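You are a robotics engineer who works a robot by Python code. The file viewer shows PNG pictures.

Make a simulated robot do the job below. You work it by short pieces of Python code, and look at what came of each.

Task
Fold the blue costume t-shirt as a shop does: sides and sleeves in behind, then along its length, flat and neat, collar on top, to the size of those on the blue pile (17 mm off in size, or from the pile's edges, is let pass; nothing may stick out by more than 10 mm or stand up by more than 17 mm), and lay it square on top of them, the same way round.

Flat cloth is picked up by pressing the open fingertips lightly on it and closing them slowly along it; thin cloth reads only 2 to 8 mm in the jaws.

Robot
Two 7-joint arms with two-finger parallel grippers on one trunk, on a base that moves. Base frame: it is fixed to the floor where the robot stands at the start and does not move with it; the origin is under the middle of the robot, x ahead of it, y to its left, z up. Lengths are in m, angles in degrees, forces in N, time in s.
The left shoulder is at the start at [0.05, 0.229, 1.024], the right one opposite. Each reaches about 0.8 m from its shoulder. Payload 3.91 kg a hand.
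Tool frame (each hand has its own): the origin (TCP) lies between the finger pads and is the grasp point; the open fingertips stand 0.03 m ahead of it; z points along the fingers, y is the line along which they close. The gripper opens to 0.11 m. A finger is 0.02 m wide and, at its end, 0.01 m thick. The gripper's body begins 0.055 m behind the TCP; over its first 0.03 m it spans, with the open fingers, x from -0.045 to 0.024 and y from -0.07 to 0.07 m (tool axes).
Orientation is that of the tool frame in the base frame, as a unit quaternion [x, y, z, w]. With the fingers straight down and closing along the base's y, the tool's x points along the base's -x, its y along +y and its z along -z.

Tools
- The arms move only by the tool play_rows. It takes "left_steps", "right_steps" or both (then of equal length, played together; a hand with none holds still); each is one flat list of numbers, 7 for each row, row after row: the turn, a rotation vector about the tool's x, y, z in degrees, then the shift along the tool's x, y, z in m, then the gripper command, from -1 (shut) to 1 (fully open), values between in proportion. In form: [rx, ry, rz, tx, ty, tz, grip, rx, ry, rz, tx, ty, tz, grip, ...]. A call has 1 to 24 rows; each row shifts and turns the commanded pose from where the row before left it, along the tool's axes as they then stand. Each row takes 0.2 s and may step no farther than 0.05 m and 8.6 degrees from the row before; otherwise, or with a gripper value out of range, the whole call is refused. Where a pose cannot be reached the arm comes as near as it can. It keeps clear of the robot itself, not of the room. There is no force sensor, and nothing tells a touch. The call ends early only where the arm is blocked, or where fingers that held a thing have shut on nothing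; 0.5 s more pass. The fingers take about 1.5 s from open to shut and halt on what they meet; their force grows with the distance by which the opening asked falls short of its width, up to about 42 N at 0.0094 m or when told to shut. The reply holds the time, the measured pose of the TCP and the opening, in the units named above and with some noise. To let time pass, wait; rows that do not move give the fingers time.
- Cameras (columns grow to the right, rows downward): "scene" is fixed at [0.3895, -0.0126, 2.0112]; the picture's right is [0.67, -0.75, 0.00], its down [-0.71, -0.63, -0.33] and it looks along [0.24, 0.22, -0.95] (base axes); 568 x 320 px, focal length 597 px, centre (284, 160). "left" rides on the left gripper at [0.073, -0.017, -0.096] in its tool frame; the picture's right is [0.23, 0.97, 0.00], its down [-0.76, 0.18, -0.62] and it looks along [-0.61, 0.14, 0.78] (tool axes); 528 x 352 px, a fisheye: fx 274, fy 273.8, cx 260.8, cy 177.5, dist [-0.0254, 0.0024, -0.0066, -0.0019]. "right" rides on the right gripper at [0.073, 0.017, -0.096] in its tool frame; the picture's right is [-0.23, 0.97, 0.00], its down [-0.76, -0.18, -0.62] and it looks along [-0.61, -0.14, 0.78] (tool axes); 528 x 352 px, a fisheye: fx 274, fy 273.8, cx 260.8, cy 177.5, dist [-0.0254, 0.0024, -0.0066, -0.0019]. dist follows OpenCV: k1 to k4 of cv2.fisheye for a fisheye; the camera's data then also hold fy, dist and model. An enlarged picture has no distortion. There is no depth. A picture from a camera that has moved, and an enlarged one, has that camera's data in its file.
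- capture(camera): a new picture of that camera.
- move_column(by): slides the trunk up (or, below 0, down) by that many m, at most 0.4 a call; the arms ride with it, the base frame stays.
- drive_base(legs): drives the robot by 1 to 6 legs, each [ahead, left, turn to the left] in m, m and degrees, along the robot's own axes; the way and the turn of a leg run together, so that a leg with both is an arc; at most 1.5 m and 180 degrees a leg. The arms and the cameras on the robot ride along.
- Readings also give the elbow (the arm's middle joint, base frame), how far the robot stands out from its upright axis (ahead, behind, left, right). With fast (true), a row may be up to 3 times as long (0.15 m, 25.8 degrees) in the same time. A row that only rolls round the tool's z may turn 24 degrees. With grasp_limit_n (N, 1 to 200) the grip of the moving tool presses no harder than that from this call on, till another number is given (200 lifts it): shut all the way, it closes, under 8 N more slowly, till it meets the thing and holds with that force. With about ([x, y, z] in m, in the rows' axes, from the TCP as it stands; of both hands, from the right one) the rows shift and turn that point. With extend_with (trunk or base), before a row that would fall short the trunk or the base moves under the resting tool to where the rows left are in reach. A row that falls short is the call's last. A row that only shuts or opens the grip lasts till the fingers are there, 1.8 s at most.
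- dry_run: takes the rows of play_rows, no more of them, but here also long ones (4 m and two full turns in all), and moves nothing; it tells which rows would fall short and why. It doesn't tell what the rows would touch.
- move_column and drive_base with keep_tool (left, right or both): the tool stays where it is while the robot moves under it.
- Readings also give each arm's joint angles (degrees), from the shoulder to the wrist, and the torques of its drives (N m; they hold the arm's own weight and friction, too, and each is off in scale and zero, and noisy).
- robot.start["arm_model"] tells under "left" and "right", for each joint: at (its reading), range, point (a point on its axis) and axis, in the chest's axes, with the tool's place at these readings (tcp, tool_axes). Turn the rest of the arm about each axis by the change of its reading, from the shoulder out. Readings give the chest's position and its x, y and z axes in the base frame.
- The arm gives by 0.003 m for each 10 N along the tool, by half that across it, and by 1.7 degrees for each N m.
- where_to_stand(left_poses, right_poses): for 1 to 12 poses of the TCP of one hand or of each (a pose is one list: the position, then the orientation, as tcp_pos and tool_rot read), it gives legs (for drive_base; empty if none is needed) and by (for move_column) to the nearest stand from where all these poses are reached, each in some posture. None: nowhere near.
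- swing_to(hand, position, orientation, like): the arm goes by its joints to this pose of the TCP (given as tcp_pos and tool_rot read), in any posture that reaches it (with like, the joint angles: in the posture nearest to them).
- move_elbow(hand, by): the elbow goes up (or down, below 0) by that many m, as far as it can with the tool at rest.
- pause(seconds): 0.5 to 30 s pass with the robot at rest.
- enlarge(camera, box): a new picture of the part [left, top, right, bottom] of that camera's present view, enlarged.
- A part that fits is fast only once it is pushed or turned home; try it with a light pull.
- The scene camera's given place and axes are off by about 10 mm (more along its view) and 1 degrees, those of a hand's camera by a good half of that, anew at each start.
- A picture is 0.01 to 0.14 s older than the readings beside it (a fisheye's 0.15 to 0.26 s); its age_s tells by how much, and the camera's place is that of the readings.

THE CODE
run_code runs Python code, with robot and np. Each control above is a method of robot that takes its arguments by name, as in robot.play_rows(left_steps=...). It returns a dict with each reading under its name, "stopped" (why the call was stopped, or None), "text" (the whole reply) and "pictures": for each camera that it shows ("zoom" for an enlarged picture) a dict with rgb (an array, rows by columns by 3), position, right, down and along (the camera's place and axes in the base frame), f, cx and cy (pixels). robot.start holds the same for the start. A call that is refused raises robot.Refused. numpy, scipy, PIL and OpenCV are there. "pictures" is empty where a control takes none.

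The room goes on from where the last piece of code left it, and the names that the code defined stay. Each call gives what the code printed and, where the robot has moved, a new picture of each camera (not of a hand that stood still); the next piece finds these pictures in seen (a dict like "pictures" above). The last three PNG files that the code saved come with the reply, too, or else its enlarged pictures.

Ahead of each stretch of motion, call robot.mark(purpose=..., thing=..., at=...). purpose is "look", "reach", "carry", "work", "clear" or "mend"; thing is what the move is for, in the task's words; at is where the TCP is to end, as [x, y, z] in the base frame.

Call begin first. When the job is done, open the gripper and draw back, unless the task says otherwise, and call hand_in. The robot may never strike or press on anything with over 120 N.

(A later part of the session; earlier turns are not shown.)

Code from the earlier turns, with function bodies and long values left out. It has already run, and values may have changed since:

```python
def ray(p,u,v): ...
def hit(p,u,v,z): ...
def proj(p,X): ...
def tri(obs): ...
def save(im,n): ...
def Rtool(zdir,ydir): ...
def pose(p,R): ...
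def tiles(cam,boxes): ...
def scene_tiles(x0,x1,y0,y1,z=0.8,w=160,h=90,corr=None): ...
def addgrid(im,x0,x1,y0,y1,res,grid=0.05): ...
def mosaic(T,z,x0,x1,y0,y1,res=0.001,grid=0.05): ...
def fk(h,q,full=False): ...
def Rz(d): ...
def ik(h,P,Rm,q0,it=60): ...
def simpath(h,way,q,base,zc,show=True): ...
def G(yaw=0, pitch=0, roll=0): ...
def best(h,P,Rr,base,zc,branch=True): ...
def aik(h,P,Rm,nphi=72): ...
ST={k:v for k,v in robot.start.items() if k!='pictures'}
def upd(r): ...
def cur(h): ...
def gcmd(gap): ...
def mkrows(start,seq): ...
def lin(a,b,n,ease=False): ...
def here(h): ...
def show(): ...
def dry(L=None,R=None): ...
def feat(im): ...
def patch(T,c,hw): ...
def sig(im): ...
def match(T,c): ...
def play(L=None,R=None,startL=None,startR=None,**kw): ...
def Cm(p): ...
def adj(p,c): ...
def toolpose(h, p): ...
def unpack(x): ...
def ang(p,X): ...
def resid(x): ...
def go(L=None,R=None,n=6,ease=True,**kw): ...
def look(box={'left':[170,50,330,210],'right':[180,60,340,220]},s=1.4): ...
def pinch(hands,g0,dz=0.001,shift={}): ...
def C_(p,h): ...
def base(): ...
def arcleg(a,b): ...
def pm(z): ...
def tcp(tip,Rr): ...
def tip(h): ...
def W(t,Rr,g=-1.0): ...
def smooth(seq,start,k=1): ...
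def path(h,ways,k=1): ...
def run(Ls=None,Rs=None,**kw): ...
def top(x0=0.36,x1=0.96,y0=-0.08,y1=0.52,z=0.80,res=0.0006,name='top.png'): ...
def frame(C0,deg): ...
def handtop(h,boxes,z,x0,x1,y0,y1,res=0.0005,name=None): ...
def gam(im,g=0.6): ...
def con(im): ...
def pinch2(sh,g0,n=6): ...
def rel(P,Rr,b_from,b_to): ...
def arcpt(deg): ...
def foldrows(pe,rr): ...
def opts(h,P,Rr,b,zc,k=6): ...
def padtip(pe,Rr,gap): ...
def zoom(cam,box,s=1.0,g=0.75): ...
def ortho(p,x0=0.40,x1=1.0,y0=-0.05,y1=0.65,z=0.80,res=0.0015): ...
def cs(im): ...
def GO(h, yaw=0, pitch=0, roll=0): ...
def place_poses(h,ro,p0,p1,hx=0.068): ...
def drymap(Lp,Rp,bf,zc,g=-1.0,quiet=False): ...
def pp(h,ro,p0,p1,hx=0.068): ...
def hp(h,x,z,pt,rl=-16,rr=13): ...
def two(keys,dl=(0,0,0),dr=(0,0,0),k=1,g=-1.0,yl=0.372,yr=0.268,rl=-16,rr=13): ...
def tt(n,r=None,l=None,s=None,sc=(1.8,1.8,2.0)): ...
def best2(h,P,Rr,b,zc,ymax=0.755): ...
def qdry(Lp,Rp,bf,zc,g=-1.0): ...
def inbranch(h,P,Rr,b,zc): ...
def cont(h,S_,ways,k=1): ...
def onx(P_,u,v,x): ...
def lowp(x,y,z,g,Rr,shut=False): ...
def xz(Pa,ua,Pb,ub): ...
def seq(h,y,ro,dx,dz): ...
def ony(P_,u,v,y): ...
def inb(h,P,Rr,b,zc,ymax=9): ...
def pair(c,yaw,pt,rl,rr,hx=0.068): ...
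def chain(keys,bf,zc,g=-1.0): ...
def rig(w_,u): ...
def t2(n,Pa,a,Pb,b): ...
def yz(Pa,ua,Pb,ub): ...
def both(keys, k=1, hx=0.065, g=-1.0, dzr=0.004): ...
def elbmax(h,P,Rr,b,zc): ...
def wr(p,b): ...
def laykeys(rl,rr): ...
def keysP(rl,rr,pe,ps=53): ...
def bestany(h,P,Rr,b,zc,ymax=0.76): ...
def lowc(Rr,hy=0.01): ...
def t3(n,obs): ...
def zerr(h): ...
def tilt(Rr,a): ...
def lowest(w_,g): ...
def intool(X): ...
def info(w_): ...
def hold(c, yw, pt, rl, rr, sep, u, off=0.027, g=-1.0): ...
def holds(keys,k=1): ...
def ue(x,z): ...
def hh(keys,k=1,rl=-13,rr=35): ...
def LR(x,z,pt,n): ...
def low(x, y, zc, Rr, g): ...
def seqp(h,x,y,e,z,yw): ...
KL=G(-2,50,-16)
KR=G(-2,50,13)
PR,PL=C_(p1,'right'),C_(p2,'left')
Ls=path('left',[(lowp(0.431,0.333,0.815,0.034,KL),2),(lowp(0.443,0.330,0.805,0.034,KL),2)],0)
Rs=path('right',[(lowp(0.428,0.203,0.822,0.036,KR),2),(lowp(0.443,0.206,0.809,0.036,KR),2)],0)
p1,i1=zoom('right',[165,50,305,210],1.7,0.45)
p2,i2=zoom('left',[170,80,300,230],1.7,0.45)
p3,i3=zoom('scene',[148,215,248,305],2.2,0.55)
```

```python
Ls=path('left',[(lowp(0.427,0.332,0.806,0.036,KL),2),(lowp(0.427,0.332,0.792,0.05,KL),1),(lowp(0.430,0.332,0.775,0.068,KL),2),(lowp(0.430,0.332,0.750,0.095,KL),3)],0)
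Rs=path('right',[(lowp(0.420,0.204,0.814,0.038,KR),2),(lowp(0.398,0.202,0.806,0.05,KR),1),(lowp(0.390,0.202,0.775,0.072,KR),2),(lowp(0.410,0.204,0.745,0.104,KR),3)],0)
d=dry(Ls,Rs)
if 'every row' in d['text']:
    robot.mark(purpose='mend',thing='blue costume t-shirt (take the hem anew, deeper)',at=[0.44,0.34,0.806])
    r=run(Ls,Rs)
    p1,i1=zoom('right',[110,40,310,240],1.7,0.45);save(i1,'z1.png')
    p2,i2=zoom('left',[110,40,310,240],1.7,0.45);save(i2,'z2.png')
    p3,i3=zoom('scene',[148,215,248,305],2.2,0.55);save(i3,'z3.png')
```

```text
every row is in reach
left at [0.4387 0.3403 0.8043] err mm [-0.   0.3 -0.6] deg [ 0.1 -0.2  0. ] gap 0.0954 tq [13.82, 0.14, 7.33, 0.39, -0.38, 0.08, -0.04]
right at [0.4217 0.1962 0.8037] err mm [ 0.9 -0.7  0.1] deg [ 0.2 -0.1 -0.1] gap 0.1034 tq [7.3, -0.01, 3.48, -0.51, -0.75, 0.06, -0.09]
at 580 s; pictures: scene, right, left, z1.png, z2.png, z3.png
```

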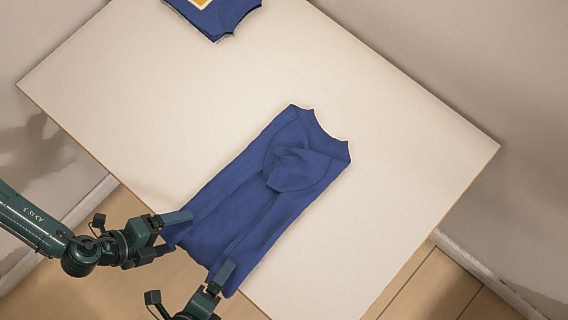

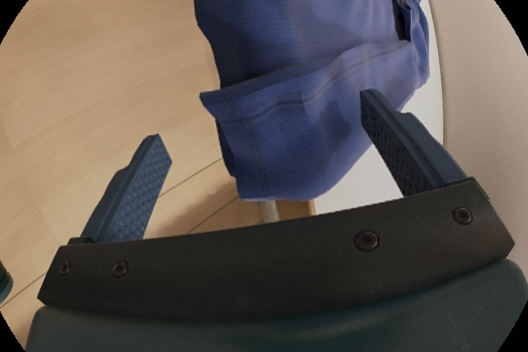

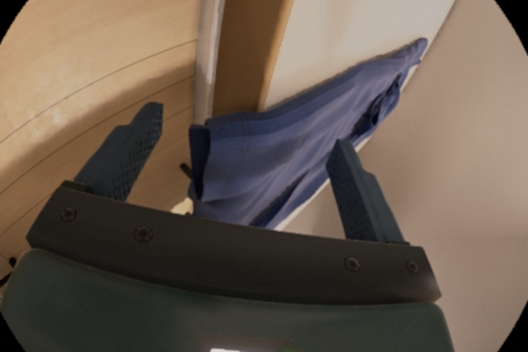

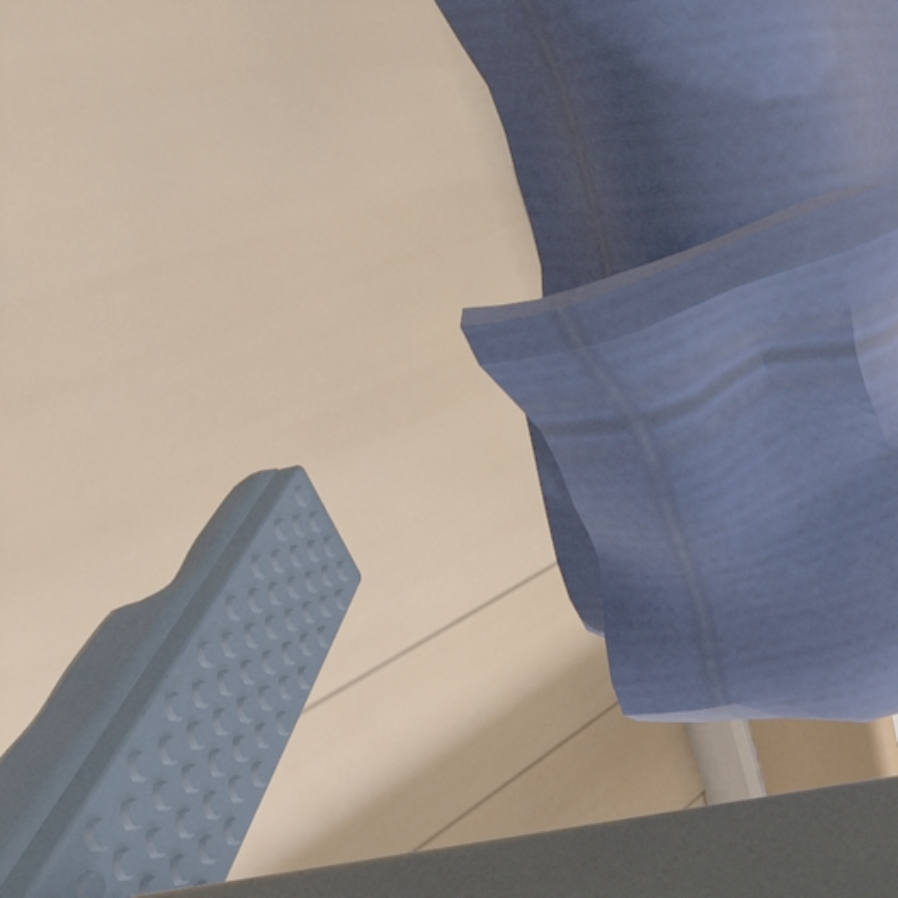

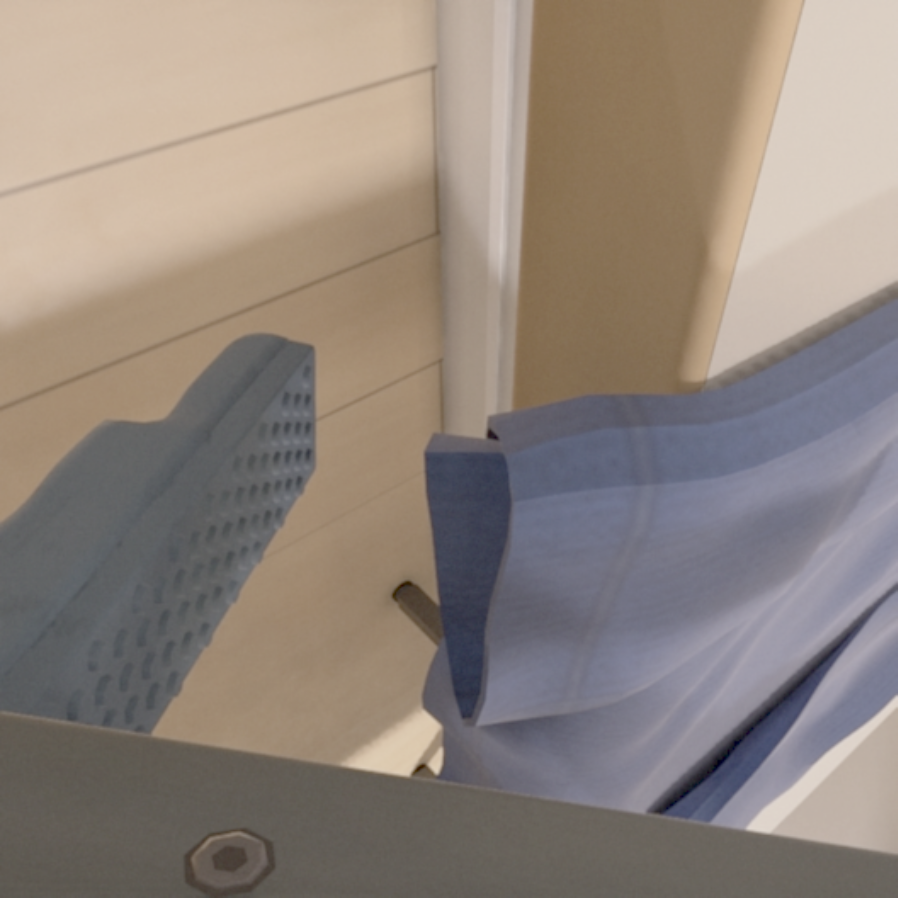

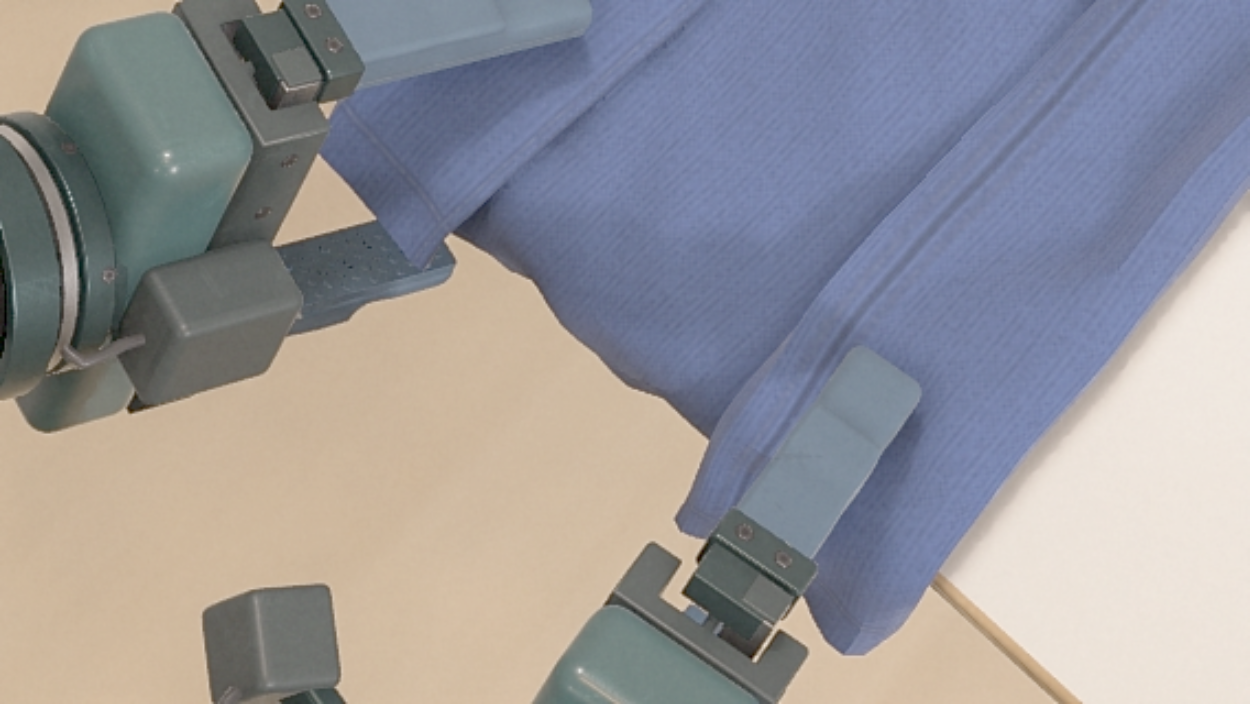

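```python
Ls=path('left',[(lowp(0.455,0.330,0.749,0.098,KL),3)],0)
Rs=path('right',[(lowp(0.435,0.202,0.738,0.108,KR),1),(lowp(0.457,0.202,0.739,0.108,KR),2)],0)
d=dry(Ls,Rs)
if 'every row' in d['text']:
    robot.mark(purpose='reach',thing='blue costume t-shirt (overhanging hem)',at=[0.464,0.338,0.805])
    r=run(Ls,Rs)
    p1,i1=zoom('right',[100,60,280,240],1.7,0.45);save(i1,'z1.png')
    p2,i2=zoom('left',[90,50,270,230],1.7,0.45);save(i2,'z2.png')
```

```text
every row is in reach
left at [0.4646 0.3386 0.8048] err mm [-0.1  0.7 -0.3] deg [ 0.1 -0.1 -0. ] gap 0.0984 tq [14.54, 0.87, 7.59, 0.49, -0.42, 0.0, 0.01]
right at [0.4697 0.1951 0.7997] err mm [0.6 0.3 0.5] deg [ 0.2 -0.1 -0.1] gap 0.1087 tq [8.0, 1.14, 3.61, -0.21, -0.77, 0.14, -0.22]
at 581 s; pictures: scene, right, left, z1.png, z2.png
```

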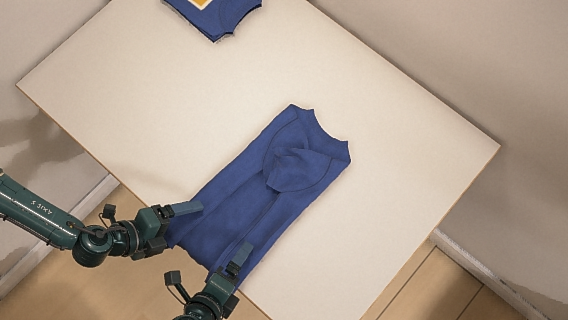

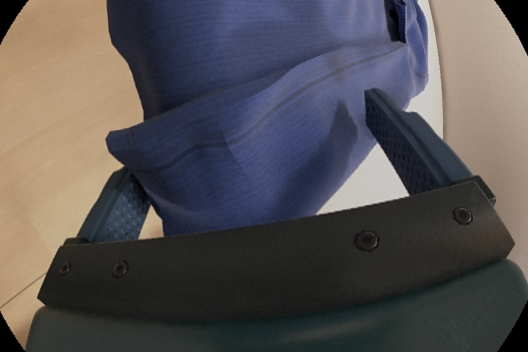

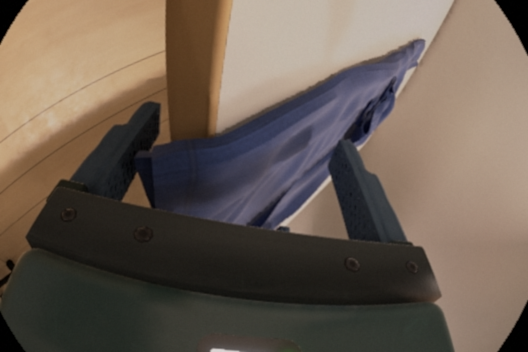

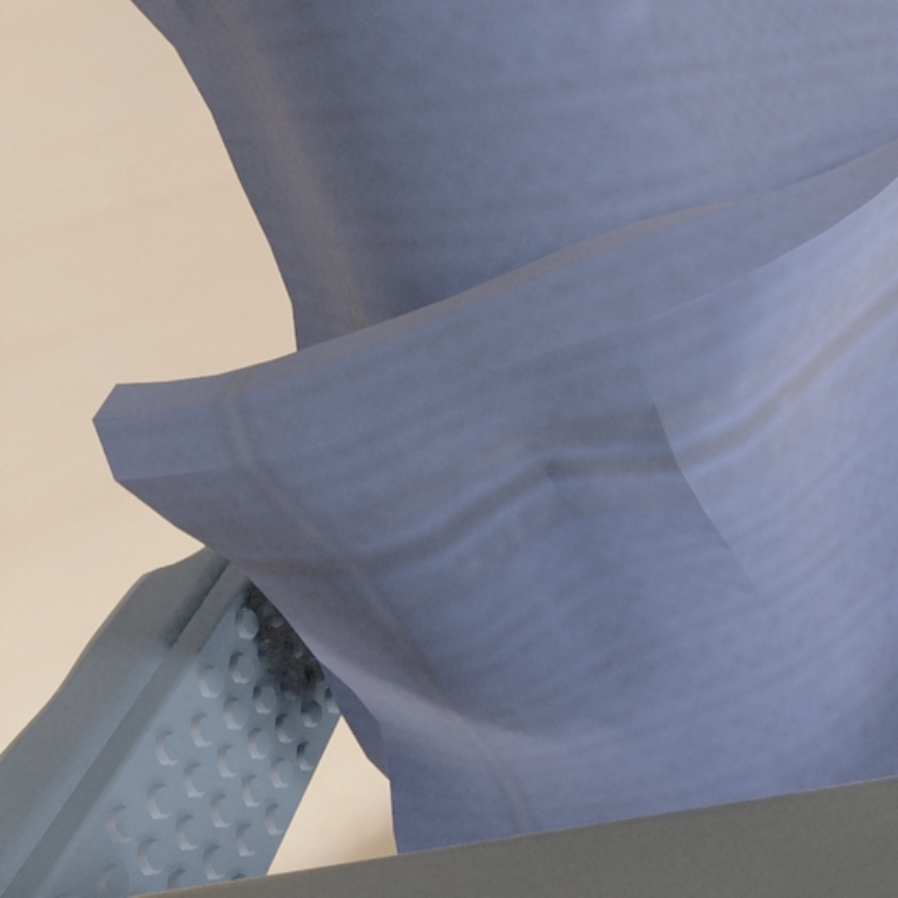

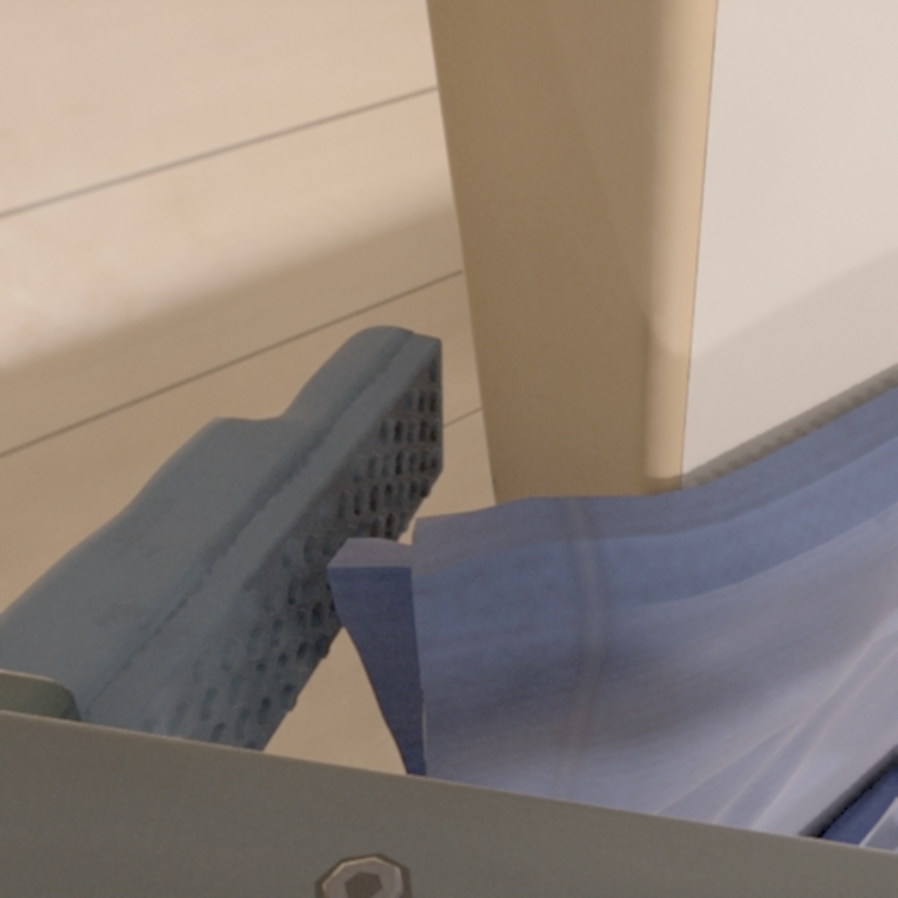

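```python
Ls=path('left',[(lowp(x,0.331,z,g,KL),1) for x,z,g in ((0.453,0.756,0.092),(0.443,0.763,0.083),(0.437,0.775,0.070),(0.435,0.786,0.056),(0.436,0.796,0.043),(0.436,0.798,0.036))],0)
Rs=path('right',[(lowp(x,0.202,z,g,KR),1) for x,z,g in ((0.452,0.746,0.102),(0.440,0.756,0.092),(0.431,0.771,0.079),(0.428,0.786,0.065),(0.429,0.798,0.052),(0.430,0.802,0.040))],0)
r=run(Ls,Rs)
p1,i1=zoom('right',[165,50,305,210],1.7,0.45);save(i1,'z1.png')
p2,i2=zoom('left',[170,80,300,230],1.7,0.45);save(i2,'z2.png')
p3,i3=zoom('scene',[148,215,248,305],2.2,0.55);save(i3,'z3.png')
```

```text
left at [0.426  0.34   0.8294] err mm [ 0.2  0.4 -0.9] deg [ 0.  -0.3  0. ] gap 0.0361 tq [13.46, 0.01, 7.17, 0.2, -0.38, 0.11, -0.04]
right at [0.4206 0.1952 0.8366] err mm [ 0.4 -0.4  0.5] deg [ 0. -0. -0.] gap 0.0399 tq [7.26, 0.34, 3.53, -0.22, -0.84, 0.09, -0.15]
at 584 s; pictures: scene, right, left, z1.png, z2.png, z3.png
```

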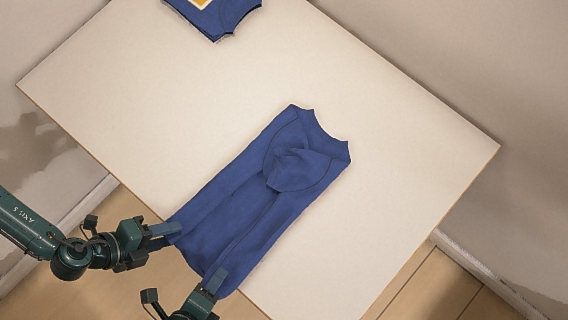

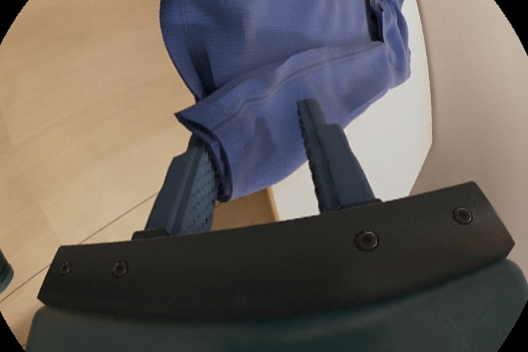

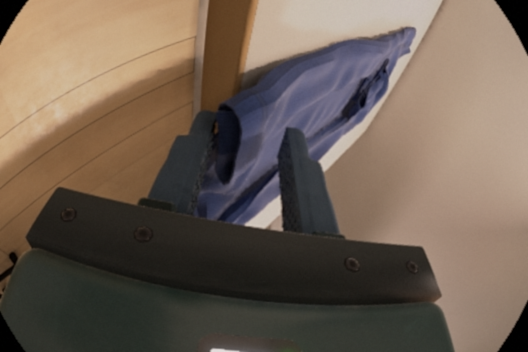

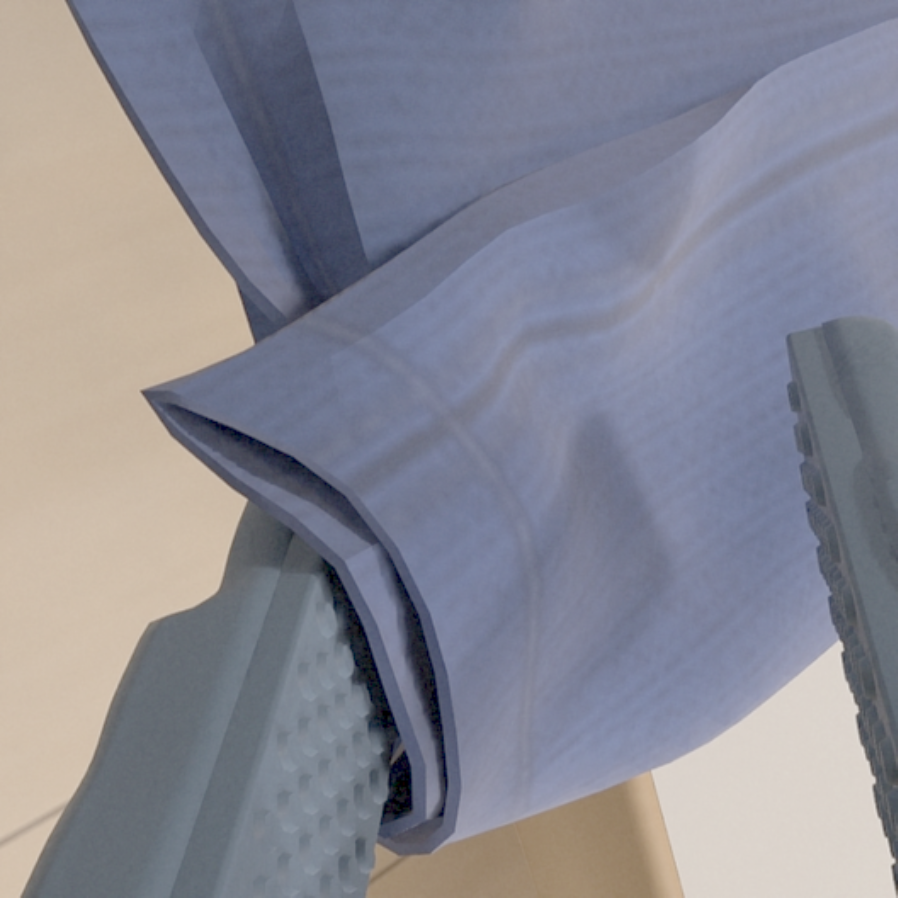

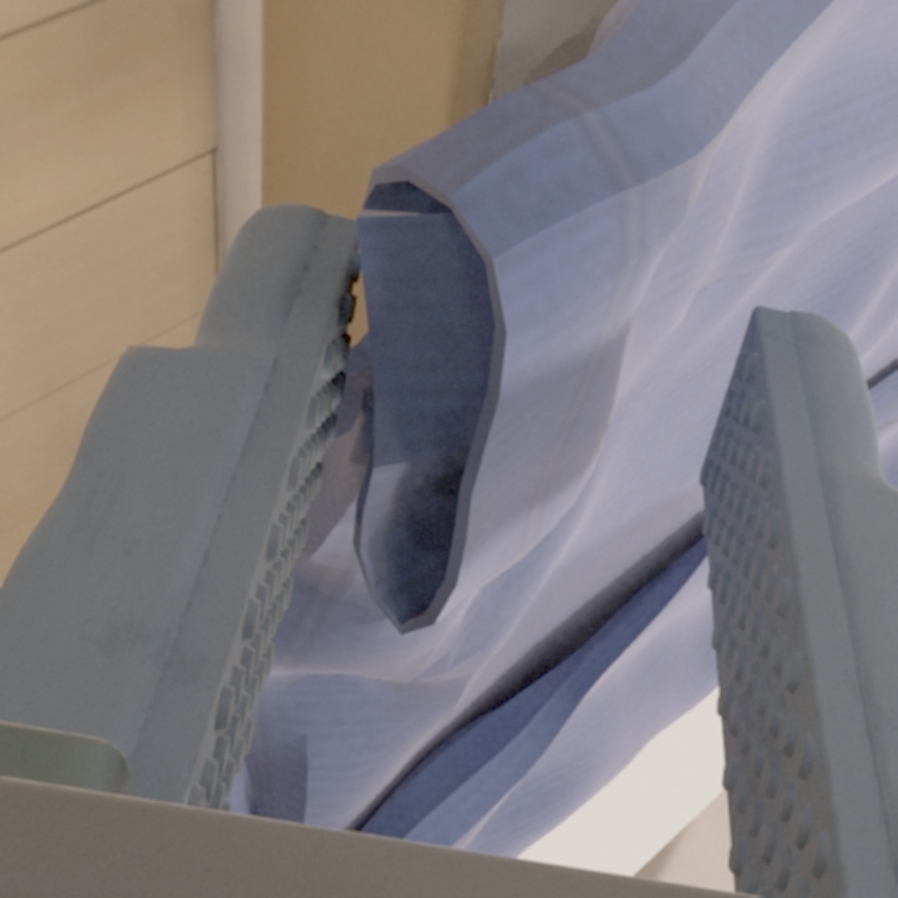

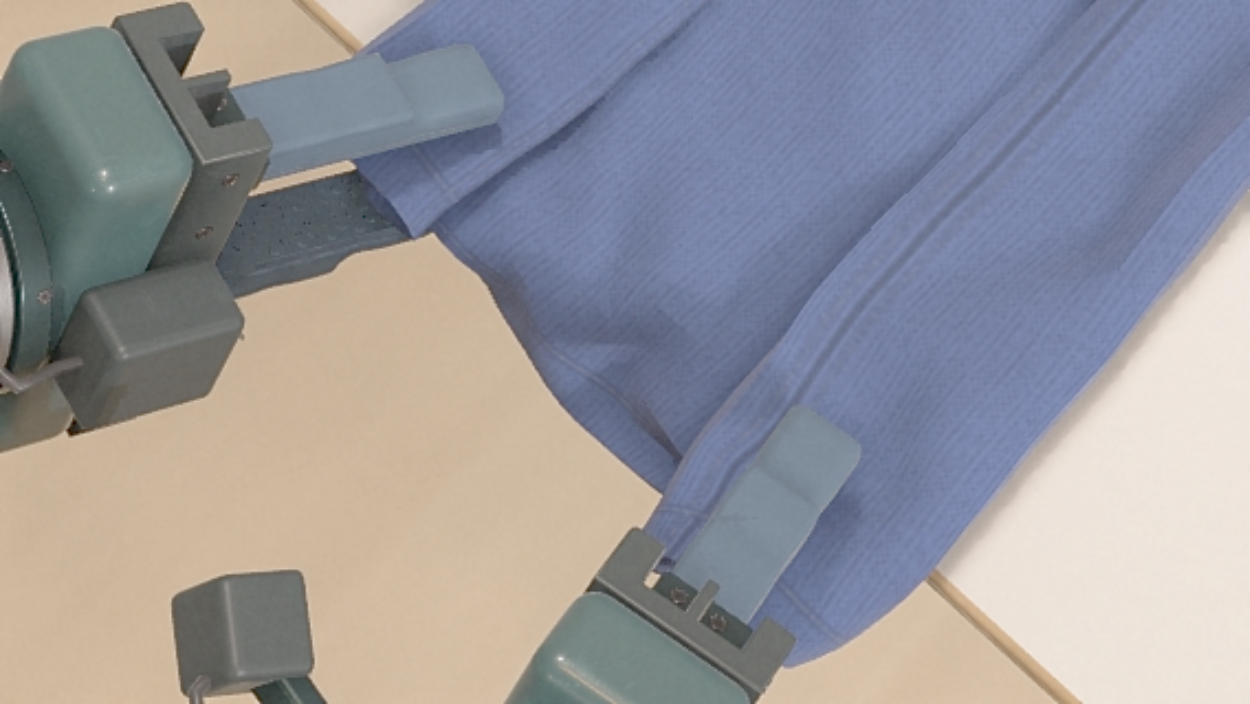

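```python
Ls=path('left',[(lowp(0.430,0.332,0.805,0.024,KL),3)],0)
Rs=path('right',[(lowp(0.427,0.202,0.810,0.024,KR),3)],0)
r=run(Ls,Rs)
p1,i1=zoom('right',[165,50,305,210],1.7,0.45);save(i1,'z1.png')
p2,i2=zoom('left',[170,80,300,230],1.7,0.45);save(i2,'z2.png')
p3,i3=zoom('scene',[148,215,248,305],2.2,0.55);save(i3,'z3.png')
```

```text
left at [0.4162 0.3411 0.8318] err mm [ 0.3  0.3 -0.9] deg [ 0.  -0.2 -0.1] gap 0.0239 tq [13.86, 0.43, 7.17, 0.39, -0.36, -0.05, -0.06]
right at [0.4124 0.1952 0.8386] err mm [ 0.3 -0.6  0.6] deg [ 0. -0. -0.] gap 0.0239 tq [7.74, -0.23, 3.37, -0.42, -0.73, 0.02, -0.16]
at 585 s; pictures: scene, right, left, z1.png, z2.png, z3.png
```

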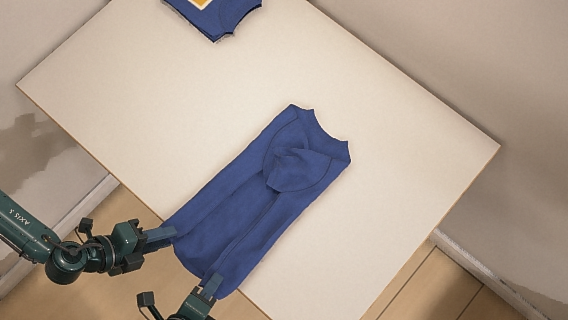

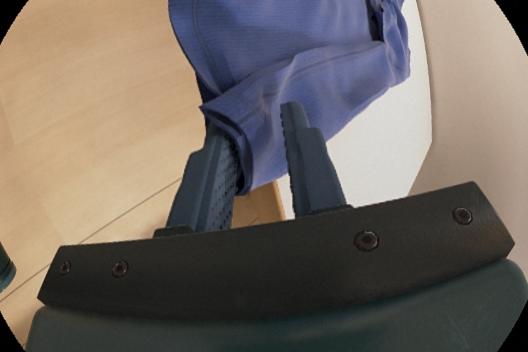

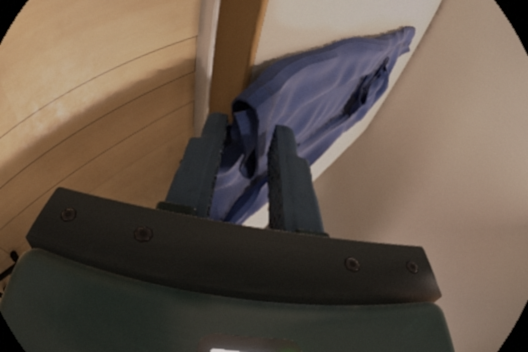

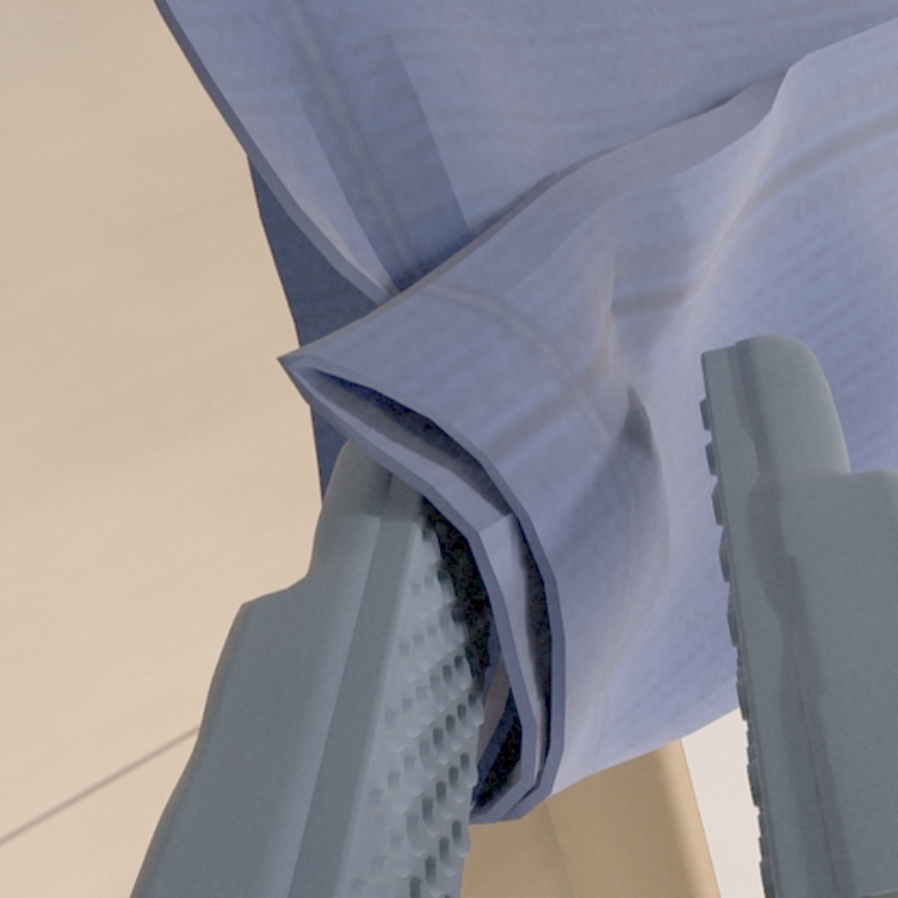

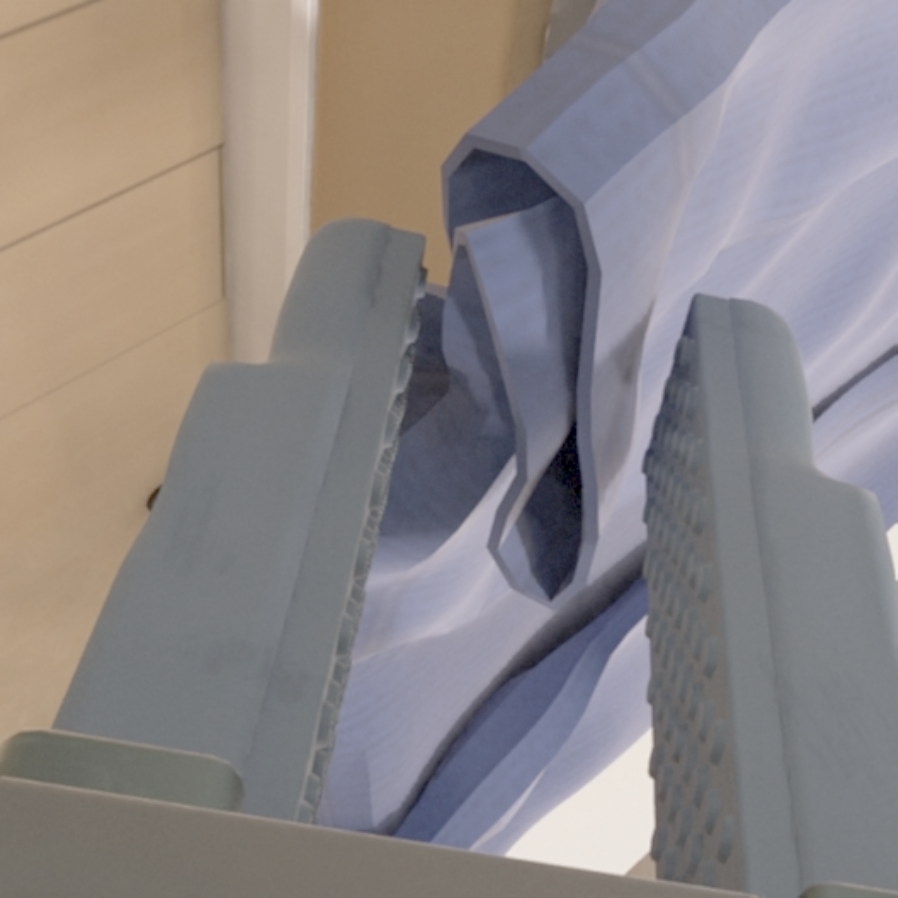

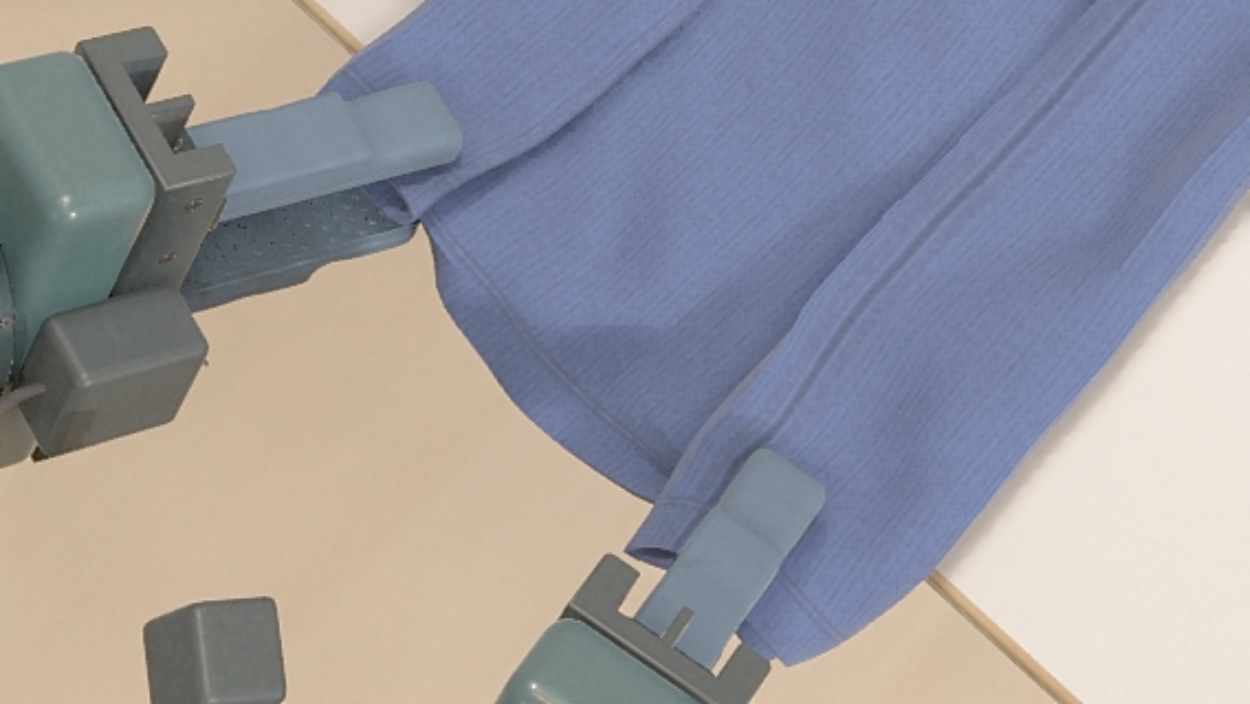

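```python
KL2=G(-2,50,-12);KR2=G(-2,50,10)
Ls=path('left',[(lowp(0.424,0.334,0.795,0.045,KL),2),(lowp(0.420,0.340,0.765,0.078,KL2),3),(lowp(0.425,0.346,0.755,0.088,KL2),1),(lowp(0.446,0.346,0.755,0.088,KL2),2)],0)
Rs=path('right',[(lowp(0.400,0.198,0.806,0.045,KR),2),(lowp(0.392,0.192,0.765,0.085,KR2),3),(lowp(0.412,0.188,0.746,0.10,KR2),1),(lowp(0.448,0.188,0.746,0.10,KR2),2)],0)
d=dry(Ls,Rs)
if 'every row' in d['text']:
    robot.mark(purpose='mend',thing='blue costume t-shirt (take the hem at its corners)',at=[0.452,0.352,0.807])
    r=run(Ls,Rs)
    p1,i1=zoom('right',[100,50,300,250],1.7,0.45);save(i1,'z1.png')
    p2,i2=zoom('left',[100,50,290,240],1.7,0.45);save(i2,'z2.png')
    p3,i3=zoom('scene',[148,215,248,305],2.2,0.55);save(i3,'z3.png')
```

```text
every row is in reach
left at [0.4518 0.3517 0.8065] err mm [-0.2 -0.3 -1.1] deg [ 0.1 -0.1  0. ] gap 0.0885 tq [14.58, 0.27, 7.24, 0.24, -0.34, 0.03, -0.07]
right at [0.4583 0.1817 0.8032] err mm [ 1.  -0.8 -0.1] deg [0.1 0.1 0.3] gap 0.0996 tq [8.27, 0.21, 3.55, -0.05, -0.62, 0.01, -0.18]
at 587 s; pictures: scene, right, left, z1.png, z2.png, z3.png
```

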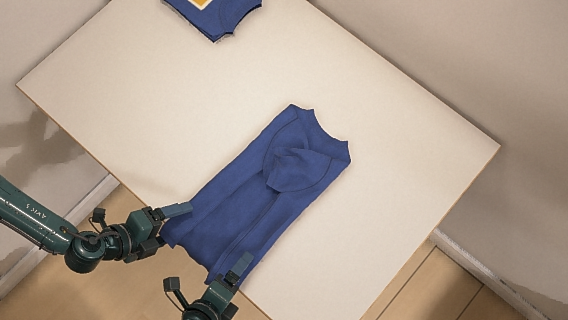

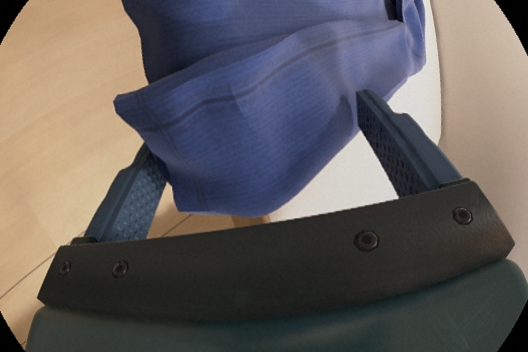

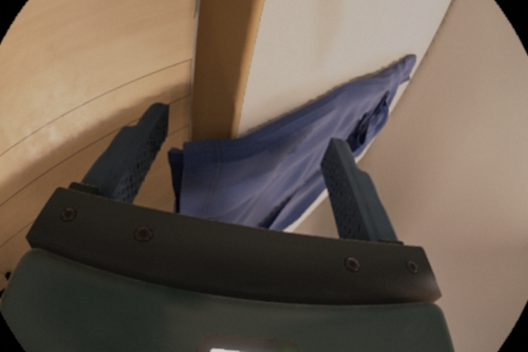

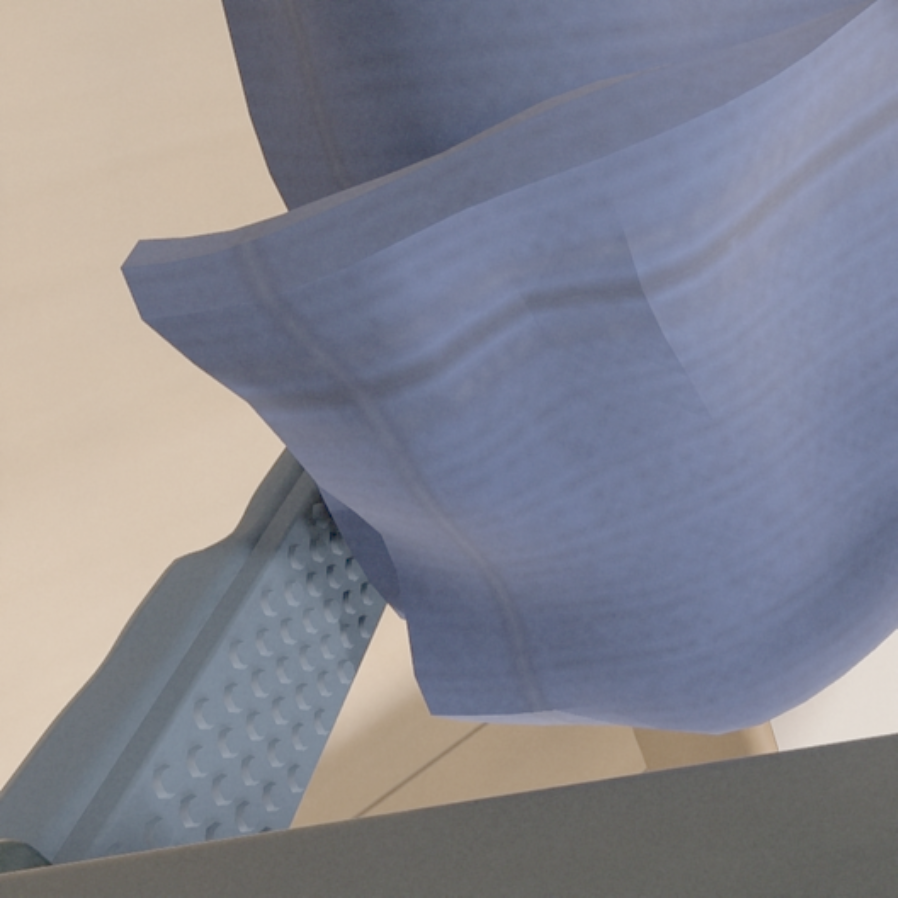

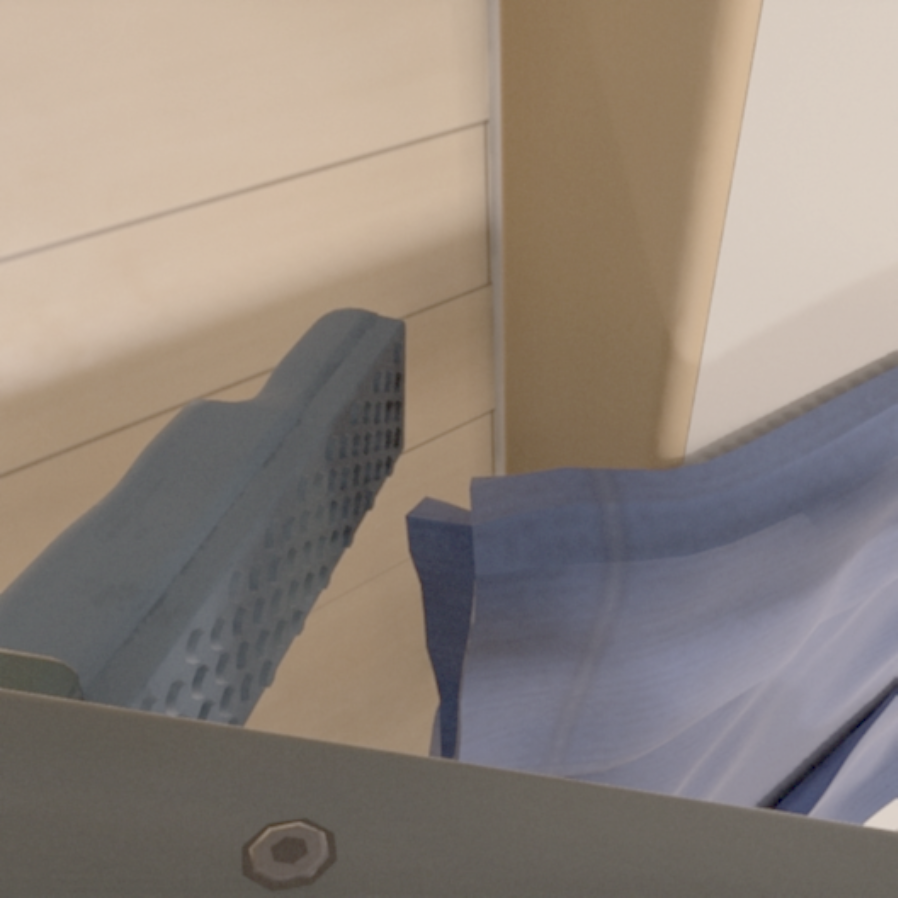

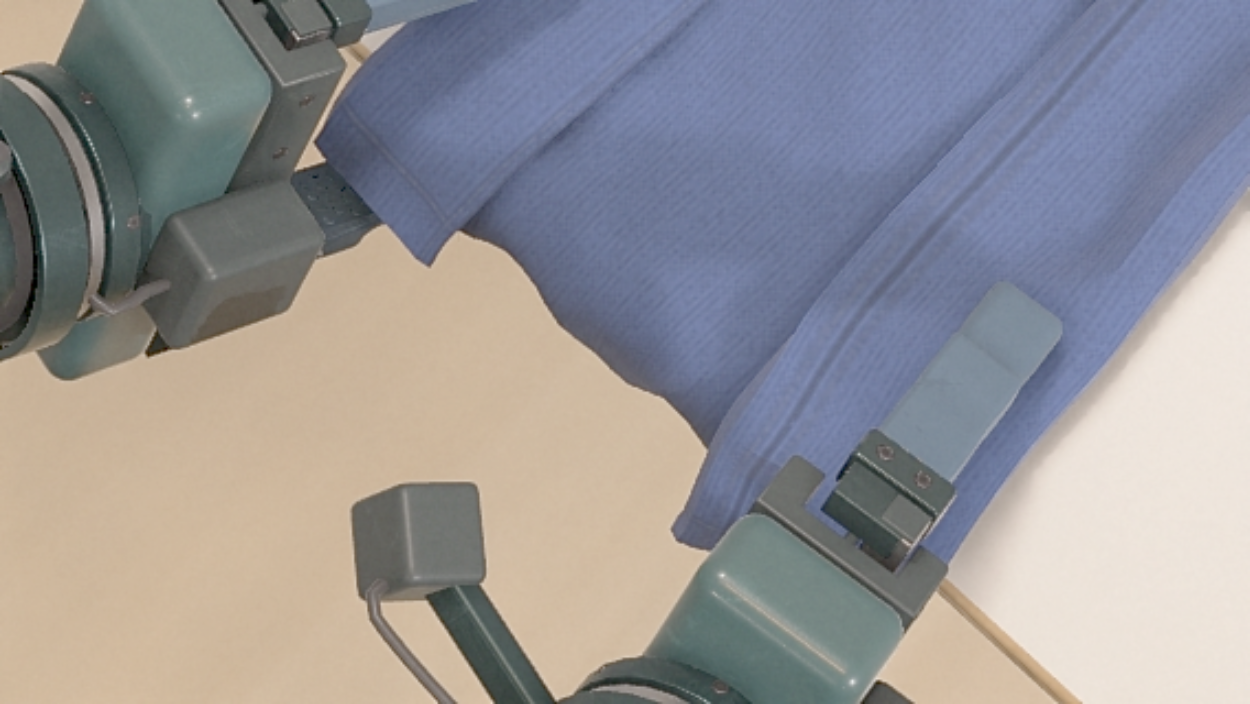

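```python
Ls=path('left',[(lowp(x,0.347,z,g,KL2),1) for x,z,g in ((0.444,0.764,0.078),(0.443,0.774,0.066),(0.442,0.783,0.054),(0.441,0.790,0.044),(0.441,0.795,0.036))],0)
Rs=path('right',[(lowp(x,0.186,z,g,KR2),1) for x,z,g in ((0.445,0.756,0.090),(0.441,0.767,0.078),(0.438,0.778,0.066),(0.436,0.788,0.054),(0.436,0.797,0.042))],0)
r=run(Ls,Rs)
p1,i1=zoom('right',[165,50,305,210],1.7,0.45);save(i1,'z1.png')
p2,i2=zoom('left',[170,80,300,230],1.7,0.45);save(i2,'z2.png')
p3,i3=zoom('scene',[148,215,248,305],2.2,0.55);save(i3,'z3.png')
```

```text
left at [0.4299 0.3537 0.8269] err mm [-0.4  0.1 -0.8] deg [ 0.  -0.2 -0.1] gap 0.0361 tq [14.07, 0.41, 7.25, 0.13, -0.39, -0.01, -0.02]
right at [0.427  0.1806 0.8323] err mm [ 0.3 -0.5  0.2] deg [ 0.4  0.  -0.1] gap 0.0426 tq [7.96, 0.26, 3.52, -0.17, -0.63, 0.14, -0.21]
at 589 s; pictures: scene, right, left, z1.png, z2.png, z3.png
```

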